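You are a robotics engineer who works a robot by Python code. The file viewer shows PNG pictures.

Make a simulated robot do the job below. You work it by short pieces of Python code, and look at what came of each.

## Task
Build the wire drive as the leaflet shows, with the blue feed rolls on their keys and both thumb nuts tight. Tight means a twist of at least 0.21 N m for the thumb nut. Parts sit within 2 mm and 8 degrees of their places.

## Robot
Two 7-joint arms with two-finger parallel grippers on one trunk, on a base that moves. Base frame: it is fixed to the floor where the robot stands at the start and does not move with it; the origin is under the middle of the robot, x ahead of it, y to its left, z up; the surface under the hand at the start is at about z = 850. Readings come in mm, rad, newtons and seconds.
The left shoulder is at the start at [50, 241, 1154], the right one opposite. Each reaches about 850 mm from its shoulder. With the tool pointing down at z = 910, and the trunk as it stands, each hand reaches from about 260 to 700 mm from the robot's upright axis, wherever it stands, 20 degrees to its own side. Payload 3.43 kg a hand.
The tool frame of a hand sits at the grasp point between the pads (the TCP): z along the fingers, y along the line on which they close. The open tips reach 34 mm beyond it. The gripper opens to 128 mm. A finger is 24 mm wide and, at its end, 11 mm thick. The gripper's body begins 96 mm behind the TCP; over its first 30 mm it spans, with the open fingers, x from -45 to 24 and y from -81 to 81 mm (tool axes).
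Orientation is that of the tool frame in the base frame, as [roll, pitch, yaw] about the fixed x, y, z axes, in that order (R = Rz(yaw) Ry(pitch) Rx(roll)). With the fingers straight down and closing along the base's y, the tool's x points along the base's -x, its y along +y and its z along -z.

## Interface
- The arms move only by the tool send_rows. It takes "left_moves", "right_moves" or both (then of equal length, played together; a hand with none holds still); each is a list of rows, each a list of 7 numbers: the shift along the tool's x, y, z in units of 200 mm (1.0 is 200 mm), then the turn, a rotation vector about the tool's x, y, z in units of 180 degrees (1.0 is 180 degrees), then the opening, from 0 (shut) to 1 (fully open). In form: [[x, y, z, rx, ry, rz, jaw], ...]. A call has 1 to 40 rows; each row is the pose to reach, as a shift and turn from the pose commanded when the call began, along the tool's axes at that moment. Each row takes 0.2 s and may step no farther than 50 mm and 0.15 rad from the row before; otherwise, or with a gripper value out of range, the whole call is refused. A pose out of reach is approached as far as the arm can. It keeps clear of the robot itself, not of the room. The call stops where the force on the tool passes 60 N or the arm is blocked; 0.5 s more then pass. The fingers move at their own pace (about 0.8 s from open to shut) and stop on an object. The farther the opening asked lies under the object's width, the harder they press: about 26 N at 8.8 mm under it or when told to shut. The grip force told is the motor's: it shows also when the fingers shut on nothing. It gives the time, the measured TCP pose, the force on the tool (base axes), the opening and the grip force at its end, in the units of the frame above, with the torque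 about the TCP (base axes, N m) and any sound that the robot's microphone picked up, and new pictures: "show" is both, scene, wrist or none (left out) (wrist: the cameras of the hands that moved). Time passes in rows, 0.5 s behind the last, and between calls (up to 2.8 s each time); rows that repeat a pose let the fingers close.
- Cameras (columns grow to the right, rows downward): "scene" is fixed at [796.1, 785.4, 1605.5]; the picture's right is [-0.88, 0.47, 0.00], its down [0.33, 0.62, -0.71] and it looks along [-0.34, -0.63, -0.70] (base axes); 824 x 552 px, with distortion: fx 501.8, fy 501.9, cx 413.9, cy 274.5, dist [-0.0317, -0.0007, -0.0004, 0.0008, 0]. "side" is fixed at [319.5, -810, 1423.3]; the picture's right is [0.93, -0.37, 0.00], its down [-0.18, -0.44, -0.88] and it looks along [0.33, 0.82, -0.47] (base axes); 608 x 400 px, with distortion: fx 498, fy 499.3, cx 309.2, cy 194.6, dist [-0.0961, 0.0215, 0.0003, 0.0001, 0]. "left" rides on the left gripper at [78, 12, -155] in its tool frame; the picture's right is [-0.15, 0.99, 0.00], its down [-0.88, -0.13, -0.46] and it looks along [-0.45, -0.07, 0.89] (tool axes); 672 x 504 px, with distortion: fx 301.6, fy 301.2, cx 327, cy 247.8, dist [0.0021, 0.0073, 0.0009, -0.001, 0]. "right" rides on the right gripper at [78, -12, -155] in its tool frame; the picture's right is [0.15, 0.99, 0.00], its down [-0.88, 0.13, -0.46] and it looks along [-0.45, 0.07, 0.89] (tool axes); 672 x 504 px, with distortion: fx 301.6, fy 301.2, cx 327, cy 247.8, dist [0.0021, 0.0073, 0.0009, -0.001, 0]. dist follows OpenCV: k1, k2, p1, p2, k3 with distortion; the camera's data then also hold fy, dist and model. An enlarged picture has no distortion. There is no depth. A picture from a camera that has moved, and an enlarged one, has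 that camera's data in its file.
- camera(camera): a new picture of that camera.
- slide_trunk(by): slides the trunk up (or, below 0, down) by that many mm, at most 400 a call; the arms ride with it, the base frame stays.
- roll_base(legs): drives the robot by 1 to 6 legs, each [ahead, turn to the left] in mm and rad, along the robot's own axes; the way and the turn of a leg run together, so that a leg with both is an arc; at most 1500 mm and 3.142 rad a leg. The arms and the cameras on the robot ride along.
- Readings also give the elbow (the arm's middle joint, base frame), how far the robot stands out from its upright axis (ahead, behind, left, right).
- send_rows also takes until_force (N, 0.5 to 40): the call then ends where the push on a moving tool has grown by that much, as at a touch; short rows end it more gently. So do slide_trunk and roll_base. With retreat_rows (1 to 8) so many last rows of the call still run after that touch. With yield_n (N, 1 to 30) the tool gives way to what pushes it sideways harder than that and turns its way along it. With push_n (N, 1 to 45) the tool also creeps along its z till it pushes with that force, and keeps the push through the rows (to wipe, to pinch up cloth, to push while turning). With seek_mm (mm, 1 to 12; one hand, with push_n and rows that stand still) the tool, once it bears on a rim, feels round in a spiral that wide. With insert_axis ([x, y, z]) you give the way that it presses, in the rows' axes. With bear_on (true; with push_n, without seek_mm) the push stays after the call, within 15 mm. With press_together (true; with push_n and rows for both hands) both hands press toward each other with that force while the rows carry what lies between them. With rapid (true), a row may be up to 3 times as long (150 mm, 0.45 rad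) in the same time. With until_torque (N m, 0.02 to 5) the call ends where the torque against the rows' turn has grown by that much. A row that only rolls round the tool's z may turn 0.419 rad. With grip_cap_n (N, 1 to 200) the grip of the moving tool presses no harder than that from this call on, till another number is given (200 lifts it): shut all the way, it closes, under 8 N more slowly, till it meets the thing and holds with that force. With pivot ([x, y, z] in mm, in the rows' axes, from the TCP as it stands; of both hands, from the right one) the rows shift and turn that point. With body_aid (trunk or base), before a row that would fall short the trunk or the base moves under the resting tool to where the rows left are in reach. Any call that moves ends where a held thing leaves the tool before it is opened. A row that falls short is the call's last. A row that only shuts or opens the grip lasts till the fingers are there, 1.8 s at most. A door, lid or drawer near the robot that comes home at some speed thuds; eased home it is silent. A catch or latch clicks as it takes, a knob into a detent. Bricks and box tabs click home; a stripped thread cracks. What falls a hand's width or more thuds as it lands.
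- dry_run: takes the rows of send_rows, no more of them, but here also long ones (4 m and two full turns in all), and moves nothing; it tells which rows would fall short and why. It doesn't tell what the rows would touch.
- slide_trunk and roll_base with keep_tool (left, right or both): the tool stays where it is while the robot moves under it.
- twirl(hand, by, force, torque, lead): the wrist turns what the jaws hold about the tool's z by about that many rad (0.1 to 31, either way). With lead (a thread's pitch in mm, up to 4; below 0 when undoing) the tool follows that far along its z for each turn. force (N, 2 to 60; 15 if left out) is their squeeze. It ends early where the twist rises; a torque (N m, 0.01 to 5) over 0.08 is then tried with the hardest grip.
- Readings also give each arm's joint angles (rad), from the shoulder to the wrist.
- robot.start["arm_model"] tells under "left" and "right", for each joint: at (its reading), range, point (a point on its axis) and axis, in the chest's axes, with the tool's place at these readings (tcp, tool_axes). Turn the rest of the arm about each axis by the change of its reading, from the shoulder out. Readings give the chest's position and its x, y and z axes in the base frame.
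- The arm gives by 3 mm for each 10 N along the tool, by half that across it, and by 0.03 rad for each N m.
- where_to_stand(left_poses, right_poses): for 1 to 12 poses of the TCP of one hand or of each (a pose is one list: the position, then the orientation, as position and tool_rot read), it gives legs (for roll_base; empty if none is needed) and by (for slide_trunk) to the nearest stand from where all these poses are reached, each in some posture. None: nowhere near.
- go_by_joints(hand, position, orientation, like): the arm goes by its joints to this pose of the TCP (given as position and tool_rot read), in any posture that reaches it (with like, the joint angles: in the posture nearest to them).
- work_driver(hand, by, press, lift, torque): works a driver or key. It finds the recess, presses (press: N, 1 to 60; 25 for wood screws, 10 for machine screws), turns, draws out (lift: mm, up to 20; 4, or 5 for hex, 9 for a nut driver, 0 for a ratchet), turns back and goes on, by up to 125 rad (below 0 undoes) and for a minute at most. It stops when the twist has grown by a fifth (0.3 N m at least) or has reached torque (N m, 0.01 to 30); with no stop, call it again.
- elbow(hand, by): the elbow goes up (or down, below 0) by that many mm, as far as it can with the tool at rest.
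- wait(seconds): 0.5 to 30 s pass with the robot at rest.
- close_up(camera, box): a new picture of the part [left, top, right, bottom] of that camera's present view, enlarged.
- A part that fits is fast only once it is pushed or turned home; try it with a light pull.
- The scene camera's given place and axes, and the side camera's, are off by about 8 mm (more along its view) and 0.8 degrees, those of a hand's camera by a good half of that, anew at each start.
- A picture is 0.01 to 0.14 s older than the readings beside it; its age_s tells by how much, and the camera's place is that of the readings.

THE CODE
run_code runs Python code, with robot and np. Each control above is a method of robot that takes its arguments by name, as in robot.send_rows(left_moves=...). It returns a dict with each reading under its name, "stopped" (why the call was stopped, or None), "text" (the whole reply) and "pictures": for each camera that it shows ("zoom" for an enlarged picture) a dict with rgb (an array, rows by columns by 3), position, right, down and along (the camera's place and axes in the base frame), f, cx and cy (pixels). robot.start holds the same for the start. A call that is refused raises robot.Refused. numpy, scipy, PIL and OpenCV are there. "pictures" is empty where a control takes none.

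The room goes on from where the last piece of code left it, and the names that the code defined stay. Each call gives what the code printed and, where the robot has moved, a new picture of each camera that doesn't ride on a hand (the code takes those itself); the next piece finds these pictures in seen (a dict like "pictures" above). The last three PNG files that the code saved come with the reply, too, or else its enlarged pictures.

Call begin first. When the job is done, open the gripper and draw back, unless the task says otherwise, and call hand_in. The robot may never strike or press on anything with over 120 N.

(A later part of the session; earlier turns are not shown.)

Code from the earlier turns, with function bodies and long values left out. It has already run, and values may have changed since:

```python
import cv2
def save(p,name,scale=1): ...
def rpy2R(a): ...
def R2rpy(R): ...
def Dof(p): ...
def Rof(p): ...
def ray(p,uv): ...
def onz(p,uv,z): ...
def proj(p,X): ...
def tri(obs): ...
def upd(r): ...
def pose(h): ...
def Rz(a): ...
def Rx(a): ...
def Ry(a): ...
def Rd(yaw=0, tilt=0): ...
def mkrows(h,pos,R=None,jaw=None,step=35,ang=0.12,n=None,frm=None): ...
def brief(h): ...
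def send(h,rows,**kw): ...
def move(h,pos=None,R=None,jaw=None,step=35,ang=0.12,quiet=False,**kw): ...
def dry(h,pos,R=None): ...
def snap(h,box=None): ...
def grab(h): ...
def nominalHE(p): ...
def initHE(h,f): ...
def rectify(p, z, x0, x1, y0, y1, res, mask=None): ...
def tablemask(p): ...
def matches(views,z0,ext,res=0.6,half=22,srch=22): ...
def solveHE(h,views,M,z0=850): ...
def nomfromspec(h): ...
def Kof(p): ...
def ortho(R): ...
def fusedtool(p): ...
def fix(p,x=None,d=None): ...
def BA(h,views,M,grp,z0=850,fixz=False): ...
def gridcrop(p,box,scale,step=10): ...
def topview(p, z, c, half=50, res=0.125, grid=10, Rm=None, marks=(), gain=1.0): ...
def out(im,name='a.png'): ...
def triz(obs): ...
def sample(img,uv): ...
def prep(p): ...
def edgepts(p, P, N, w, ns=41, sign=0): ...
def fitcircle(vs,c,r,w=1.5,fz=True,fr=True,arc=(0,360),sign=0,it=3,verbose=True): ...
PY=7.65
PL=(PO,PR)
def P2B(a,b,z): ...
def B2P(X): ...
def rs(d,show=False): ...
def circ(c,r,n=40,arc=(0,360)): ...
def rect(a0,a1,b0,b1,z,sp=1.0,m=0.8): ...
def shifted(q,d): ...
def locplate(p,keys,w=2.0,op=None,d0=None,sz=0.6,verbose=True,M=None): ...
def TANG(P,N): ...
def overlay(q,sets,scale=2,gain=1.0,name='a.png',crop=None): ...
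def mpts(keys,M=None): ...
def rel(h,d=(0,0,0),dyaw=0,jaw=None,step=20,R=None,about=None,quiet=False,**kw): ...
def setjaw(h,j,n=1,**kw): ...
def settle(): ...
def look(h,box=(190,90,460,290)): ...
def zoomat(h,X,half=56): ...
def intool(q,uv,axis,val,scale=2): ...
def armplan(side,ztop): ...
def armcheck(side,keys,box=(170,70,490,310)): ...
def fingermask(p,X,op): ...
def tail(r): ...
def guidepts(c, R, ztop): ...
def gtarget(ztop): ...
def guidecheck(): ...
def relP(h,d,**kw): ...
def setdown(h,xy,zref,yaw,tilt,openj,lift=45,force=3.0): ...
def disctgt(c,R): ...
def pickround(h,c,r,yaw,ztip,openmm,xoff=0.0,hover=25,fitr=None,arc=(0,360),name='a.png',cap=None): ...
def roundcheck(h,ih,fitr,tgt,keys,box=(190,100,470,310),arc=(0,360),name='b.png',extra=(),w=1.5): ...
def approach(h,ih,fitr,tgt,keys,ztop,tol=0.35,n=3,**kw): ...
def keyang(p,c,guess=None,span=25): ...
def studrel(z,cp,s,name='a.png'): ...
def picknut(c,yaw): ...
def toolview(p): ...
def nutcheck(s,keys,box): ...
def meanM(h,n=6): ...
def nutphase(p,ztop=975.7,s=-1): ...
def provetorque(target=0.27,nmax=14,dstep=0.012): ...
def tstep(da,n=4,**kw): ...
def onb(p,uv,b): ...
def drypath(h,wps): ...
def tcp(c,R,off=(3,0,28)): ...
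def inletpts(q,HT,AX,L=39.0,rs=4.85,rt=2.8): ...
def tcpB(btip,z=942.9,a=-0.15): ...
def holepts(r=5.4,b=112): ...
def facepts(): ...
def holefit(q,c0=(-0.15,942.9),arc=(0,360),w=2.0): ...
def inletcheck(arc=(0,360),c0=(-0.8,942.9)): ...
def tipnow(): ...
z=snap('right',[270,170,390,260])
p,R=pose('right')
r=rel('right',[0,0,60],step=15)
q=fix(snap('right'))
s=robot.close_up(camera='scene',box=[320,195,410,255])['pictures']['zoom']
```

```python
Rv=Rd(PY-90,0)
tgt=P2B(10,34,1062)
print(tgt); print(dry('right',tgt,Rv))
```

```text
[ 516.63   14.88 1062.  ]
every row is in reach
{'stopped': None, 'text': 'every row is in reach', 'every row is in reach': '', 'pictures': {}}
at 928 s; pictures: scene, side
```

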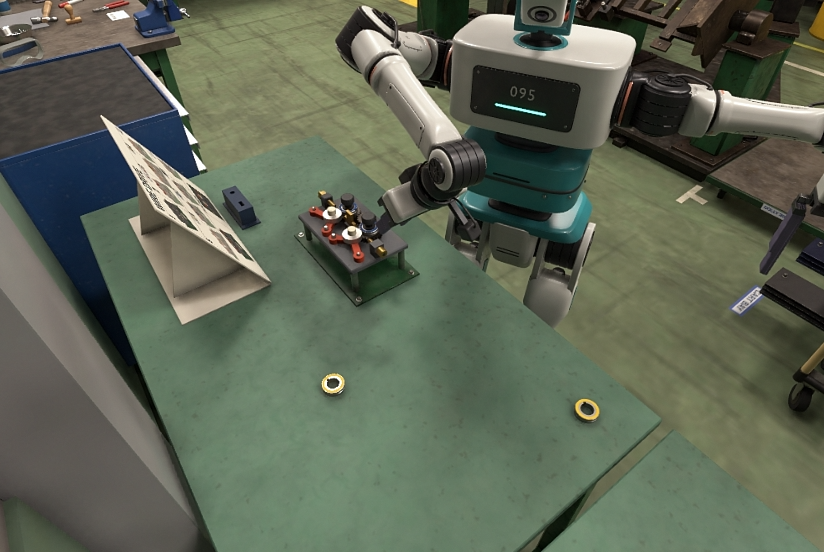

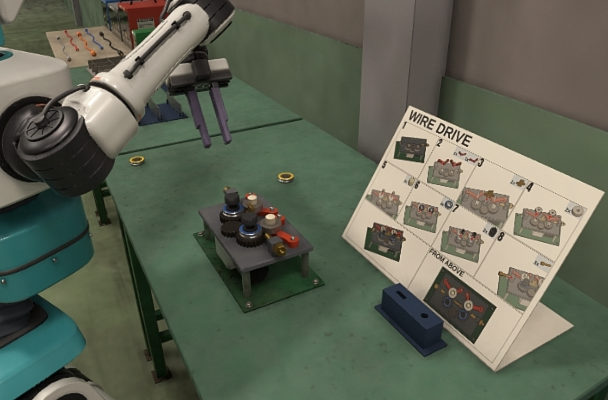

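```python
r=move('right',P2B(0,36,1062),Rv,jaw=0.6,step=15,ang=0.08); tail(r)
settle()
q=fix(snap('right')); print(B2P(q['position']))
z=zoomat('right',P2B(0,105,945),half=56); save(z,'z.png',1.3)
im=topview(z,942.9,(0,102),half=(25,36),res=0.08,grid=5,Rm=PL); out(im,'t.png')
z2=zoomat('right',P2B(0,10,945),half=170); save(z2,'w.png',1.6)
```

```text
right p [ 505.2   15.3 1060.8] rpy [179.91  -0.34  97.52] F [0.0, 0.4, 0.1] M [0.01, 0.03, 0.02] open 76.4 grip 0.1 stop None t 930.6
[ -12.29  108.3  1214.85]
at 931 s; pictures: scene, side, z.png, t.png, w.png
```

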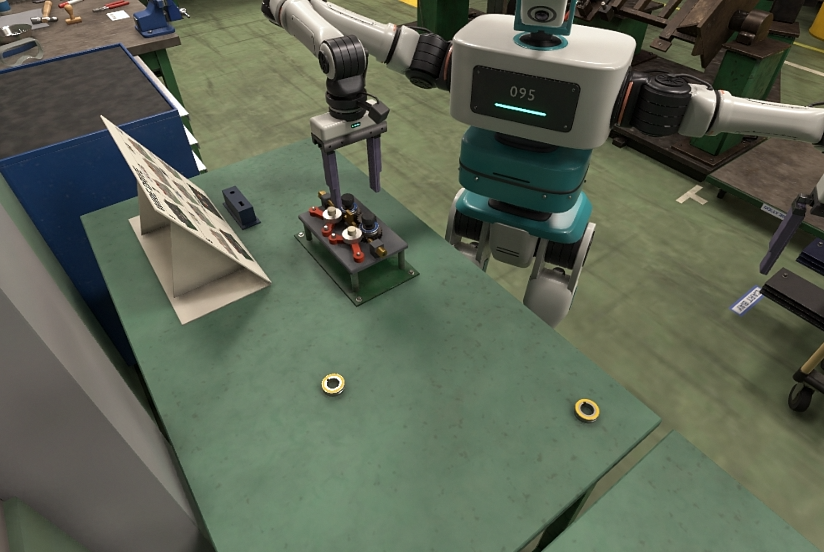

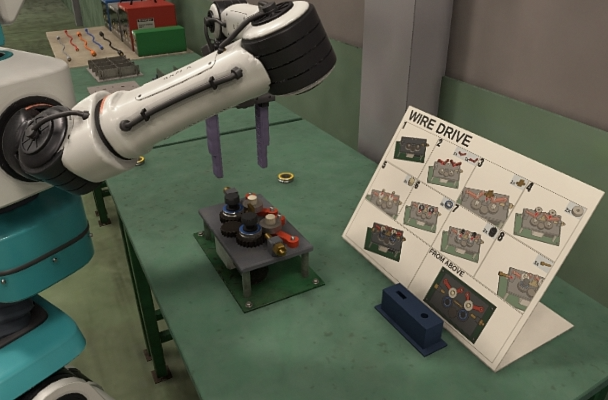

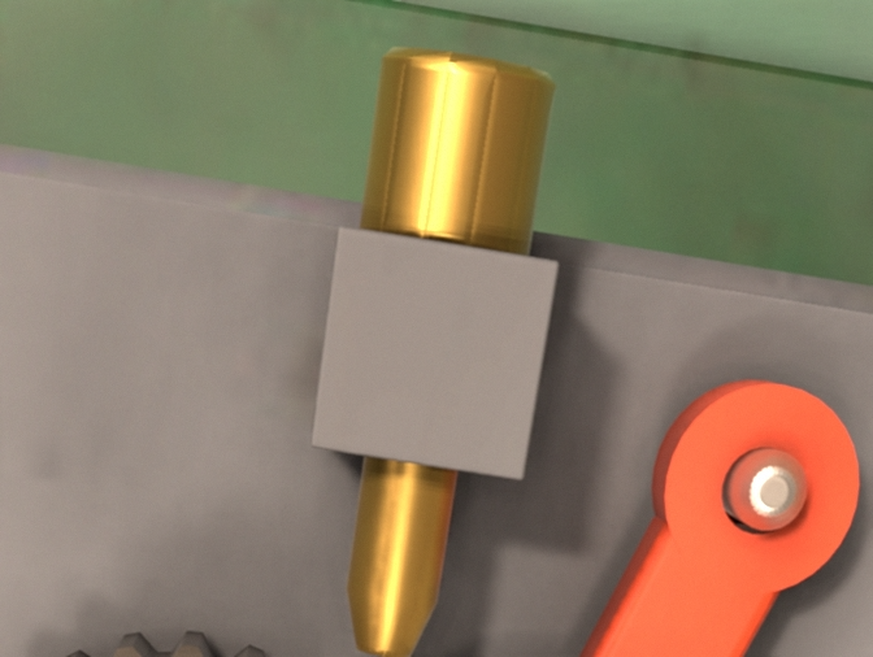

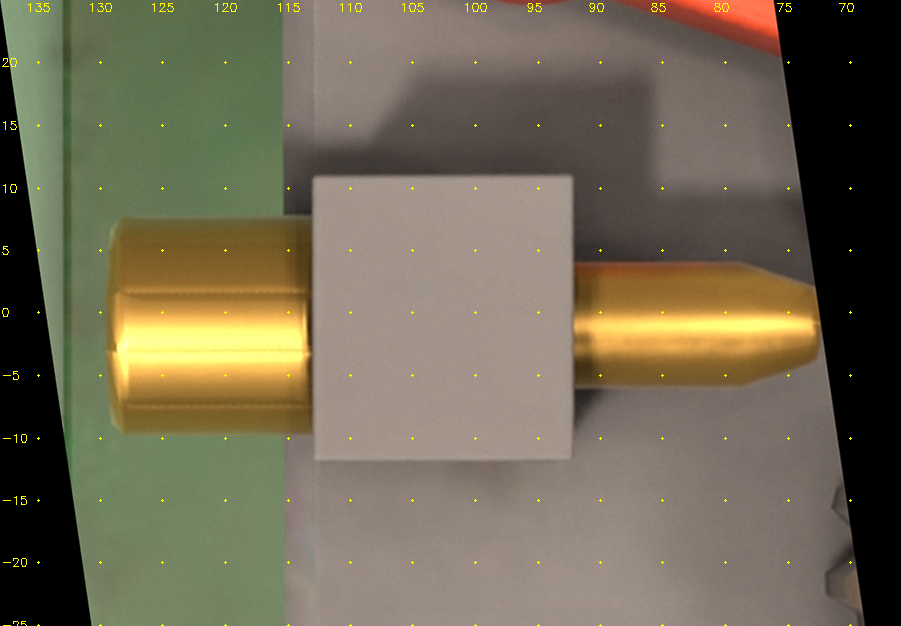

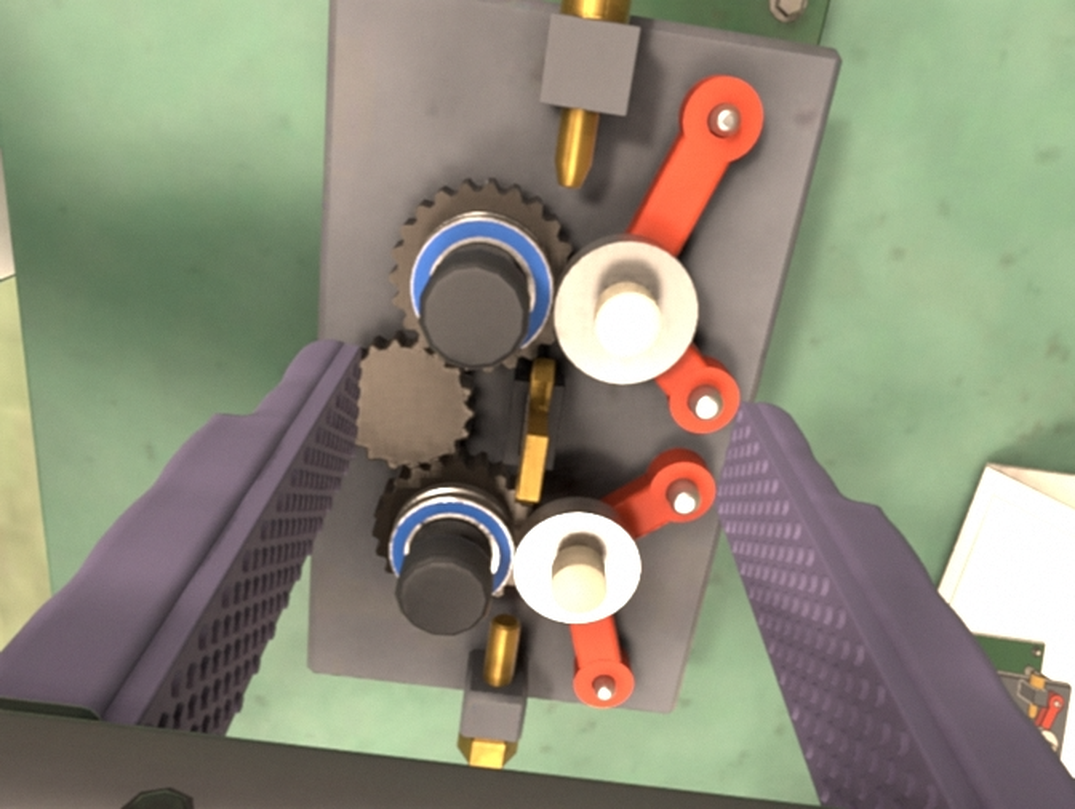

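```python
p,R=pose('right')
t1=np.array([440,-40,1130.])
print(dry('right',t1,R)['text'])
r=move('right',t1,R,jaw=1.0,step=20); tail(r)
s=robot.close_up(camera='side',box=[345,100,605,370])['pictures']['zoom']; save(s,'s1.png',1.8)
s=robot.close_up(camera='side',box=[195,178,310,268])['pictures']['zoom']; save(s,'s2.png',1.6)
s=robot.close_up(camera='scene',box=[292,182,418,276])['pictures']['zoom']; save(s,'s3.png',1.3)
```

```text
every row is in reach
every row is in reach
right p [ 440.4  -40.7 1128.8] rpy [179.97   0.    97.4 ] F [-0.1, 0.1, 1.3] M [0.02, 0.03, 0.03] open 127.6 grip 0.0 stop None t 932.7
at 933 s; pictures: scene, side, s1.png, s2.png, s3.png
```

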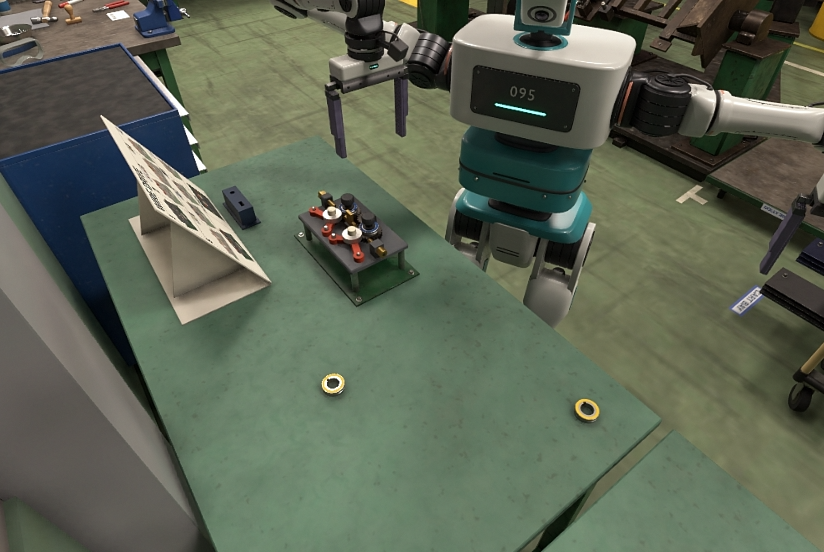

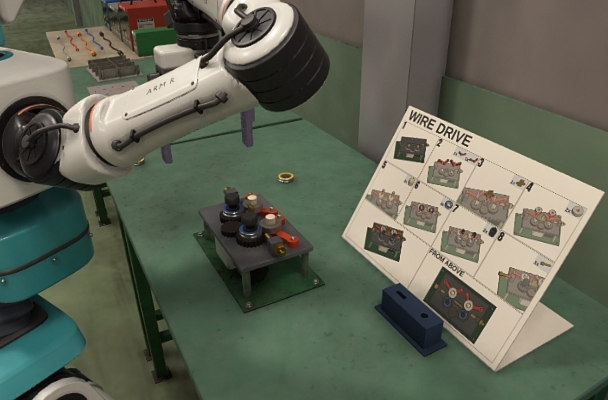

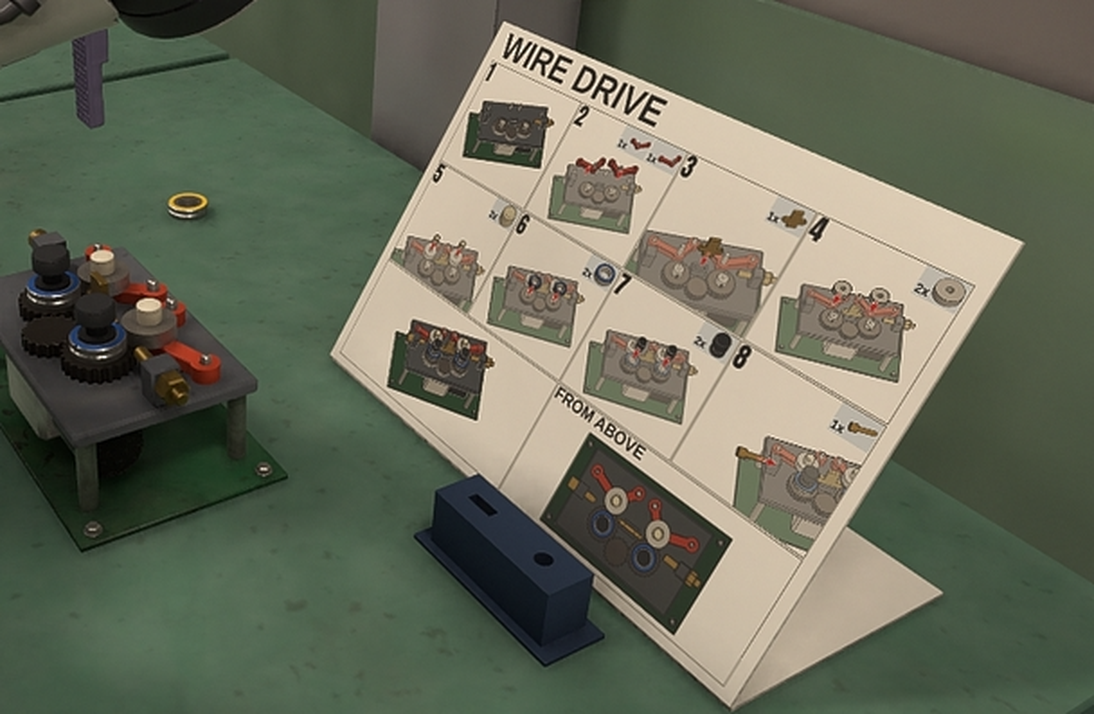

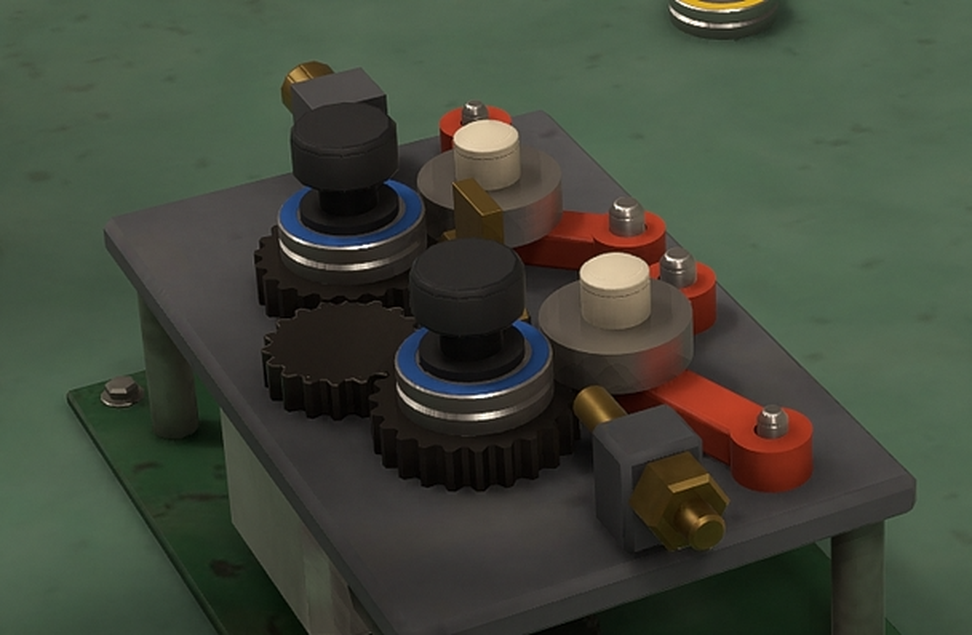

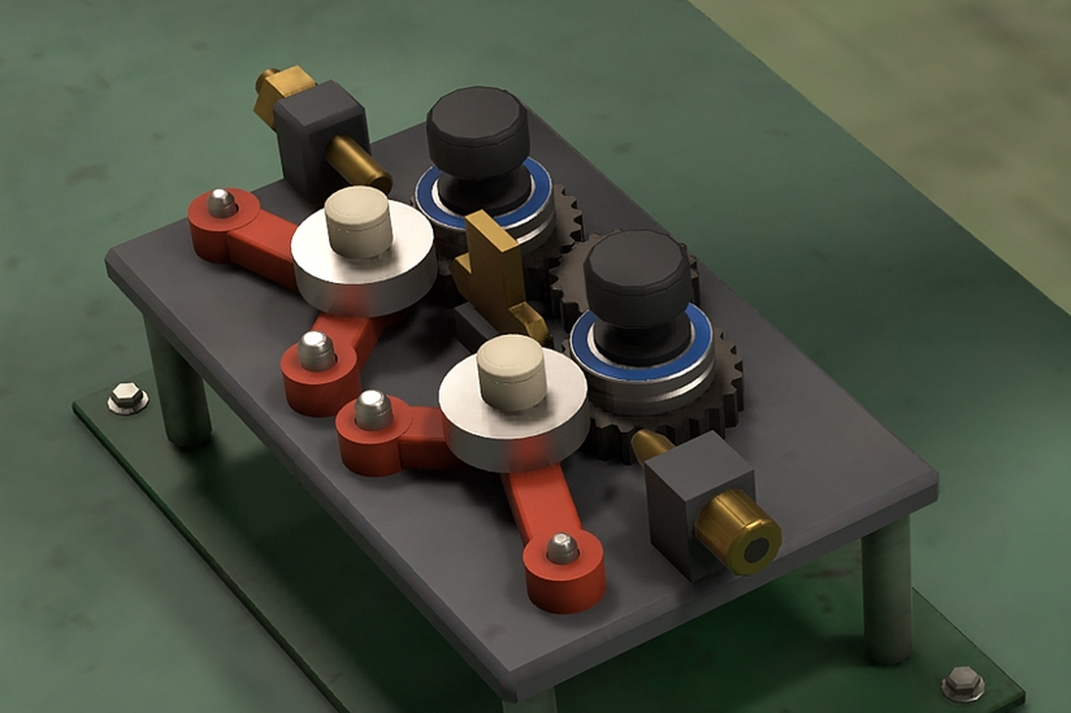

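```python
a0=robot.close_up(camera='scene',box=[292,182,418,276])['pictures']['zoom']
p,R=pose('right')
t1=np.array([400,-110,1140.])
d=dry('right',t1,R)
if 'every row' in d['text']:
    r=move('right',t1,R,jaw=1.0,step=20); tail(r)
r=robot.wait(seconds=15); upd(r); tail(r); brief('right'); brief('left')
a1=robot.close_up(camera='scene',box=[292,182,418,276])['pictures']['zoom']
g0=cv2.cvtColor(a0['rgb'],cv2.COLOR_RGB2GRAY).astype(np.float32); g1=cv2.cvtColor(a1['rgb'],cv2.COLOR_RGB2GRAY).astype(np.float32)
for nm,(x0,y0,x1,y1) in dict(inlet=(525,370,610,450),nutL=(440,170,545,260),nutR=(320,60,415,145),mid=(340,155,430,265)).items():
    print(nm,cv2.phaseCorrelate(g0[y0:y1,x0:x1].copy(),g1[y0:y1,x0:x1].copy())[0])
save(a1,'s3.png',1.2)
s=robot.close_up(camera='side',box=[355,210,420,270])['pictures']['zoom']; save(s,'s1.png',1.6)
s=robot.close_up(camera='side',box=[415,255,505,350])['pictures']['zoom']; save(s,'s2.png',1.6)
```

```text
every row is in reach
right p [ 400.5 -111.4 1141. ] rpy [179.85   0.    97.4 ] F [0.4, 0.4, -0.4] M [0.0, 0.02, 0.01] open 127.6 grip 0.1 stop None t 934.2
right p [ 400.6 -111.4 1140.9] rpy [-179.85    0.06   97.57] F [-0.3, -0.3, 1.0] M [0.04, 0.0, 0.03] open 127.6 grip 0.1 stop None t 949.2
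left p [ -23.4  600.1 1080.9] rpy [ 179.85    0.11 -144.9 ] F [0.1, 0.2, 0.3] M [0.01, 0.01, -0.01] open 127.7 grip 0.1 stop None t 949.2
inlet (0.04016602923844914, -0.002794807033744462)
nutL (-0.007241313156555407, -0.005701969578403521)
nutR (-0.020588237319820735, -0.010761837924583517)
mid (0.031426414631518185, 0.016612115332691246)
at 949 s; pictures: scene, side, s3.png, s1.png, s2.png
```

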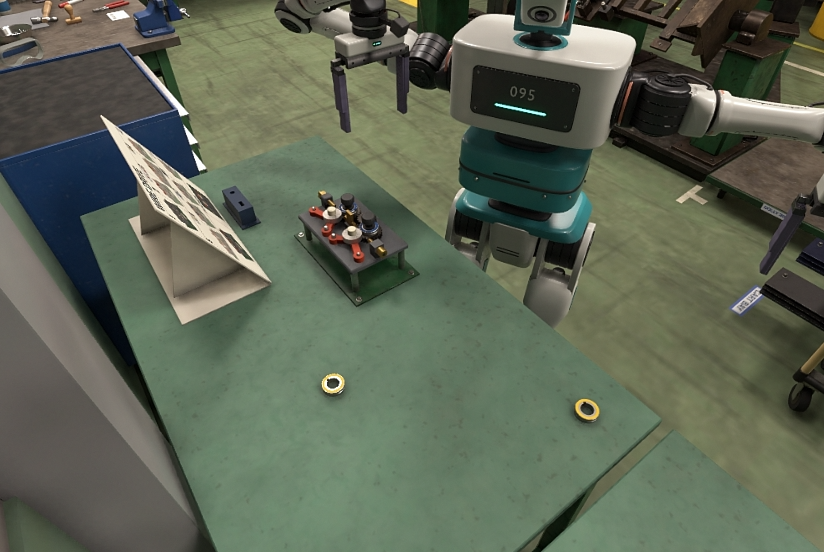

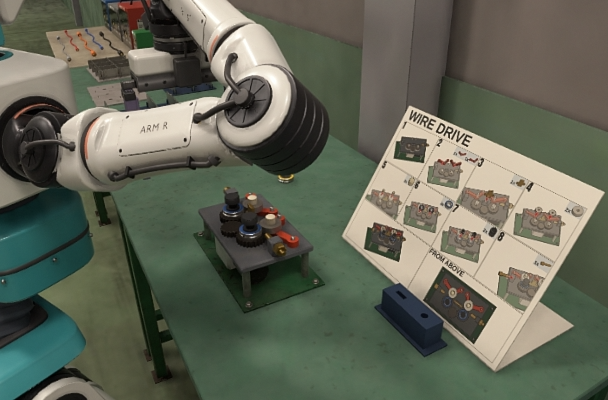

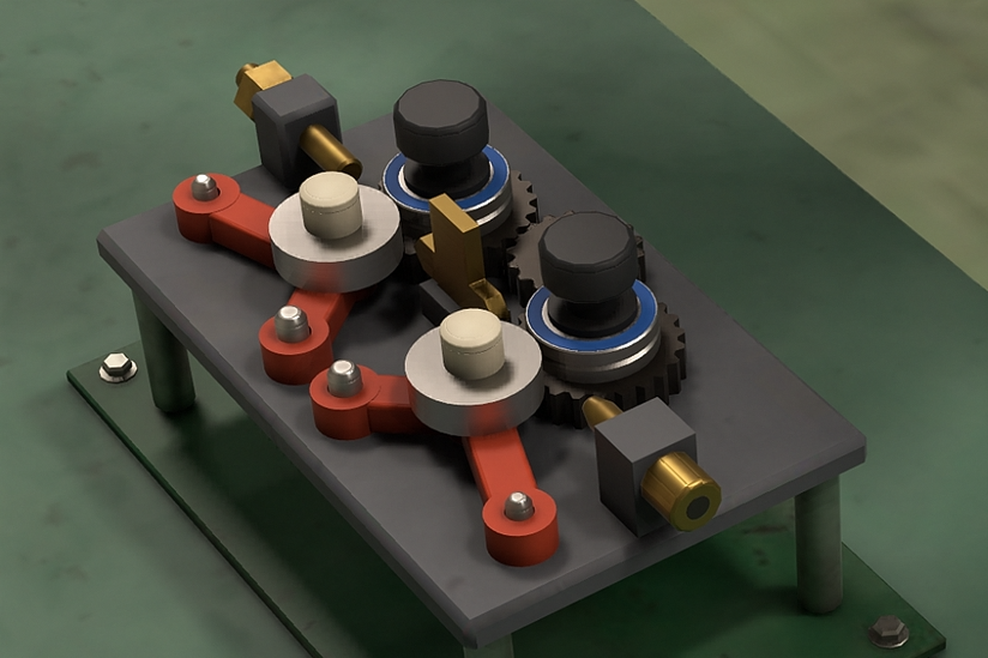

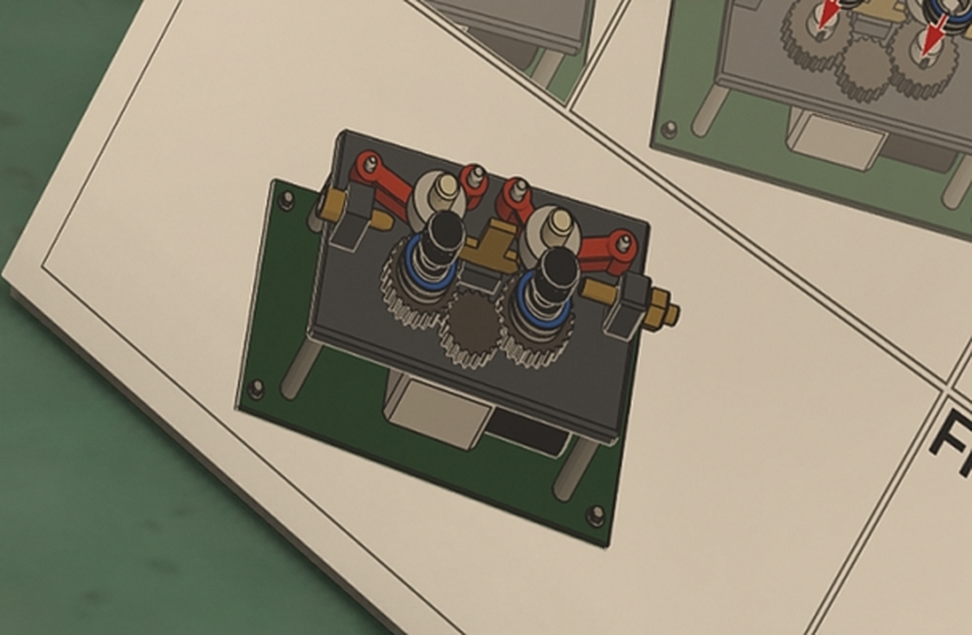

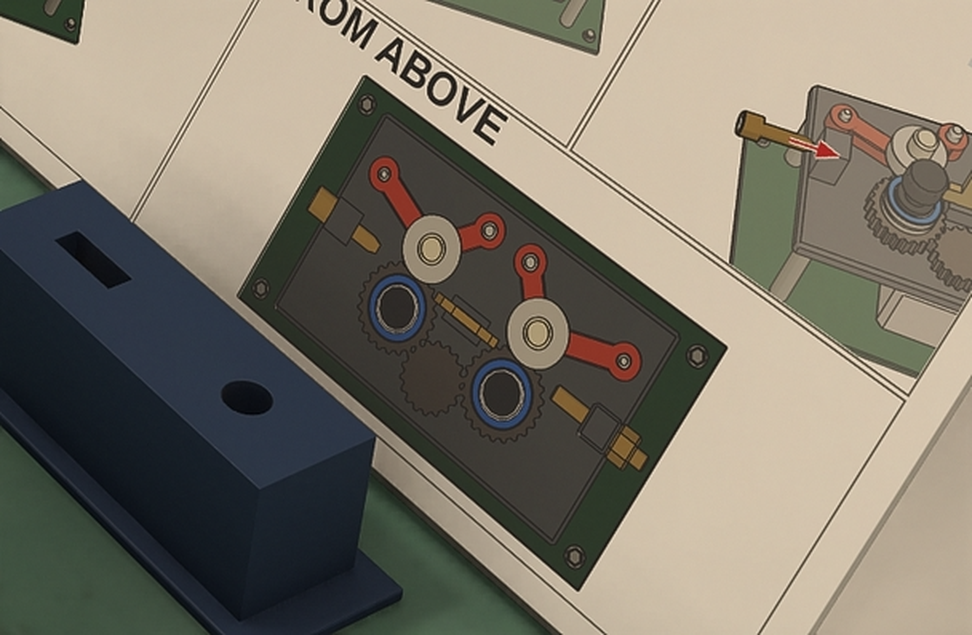

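Request:
hand_in()

```text
Handed in.
```

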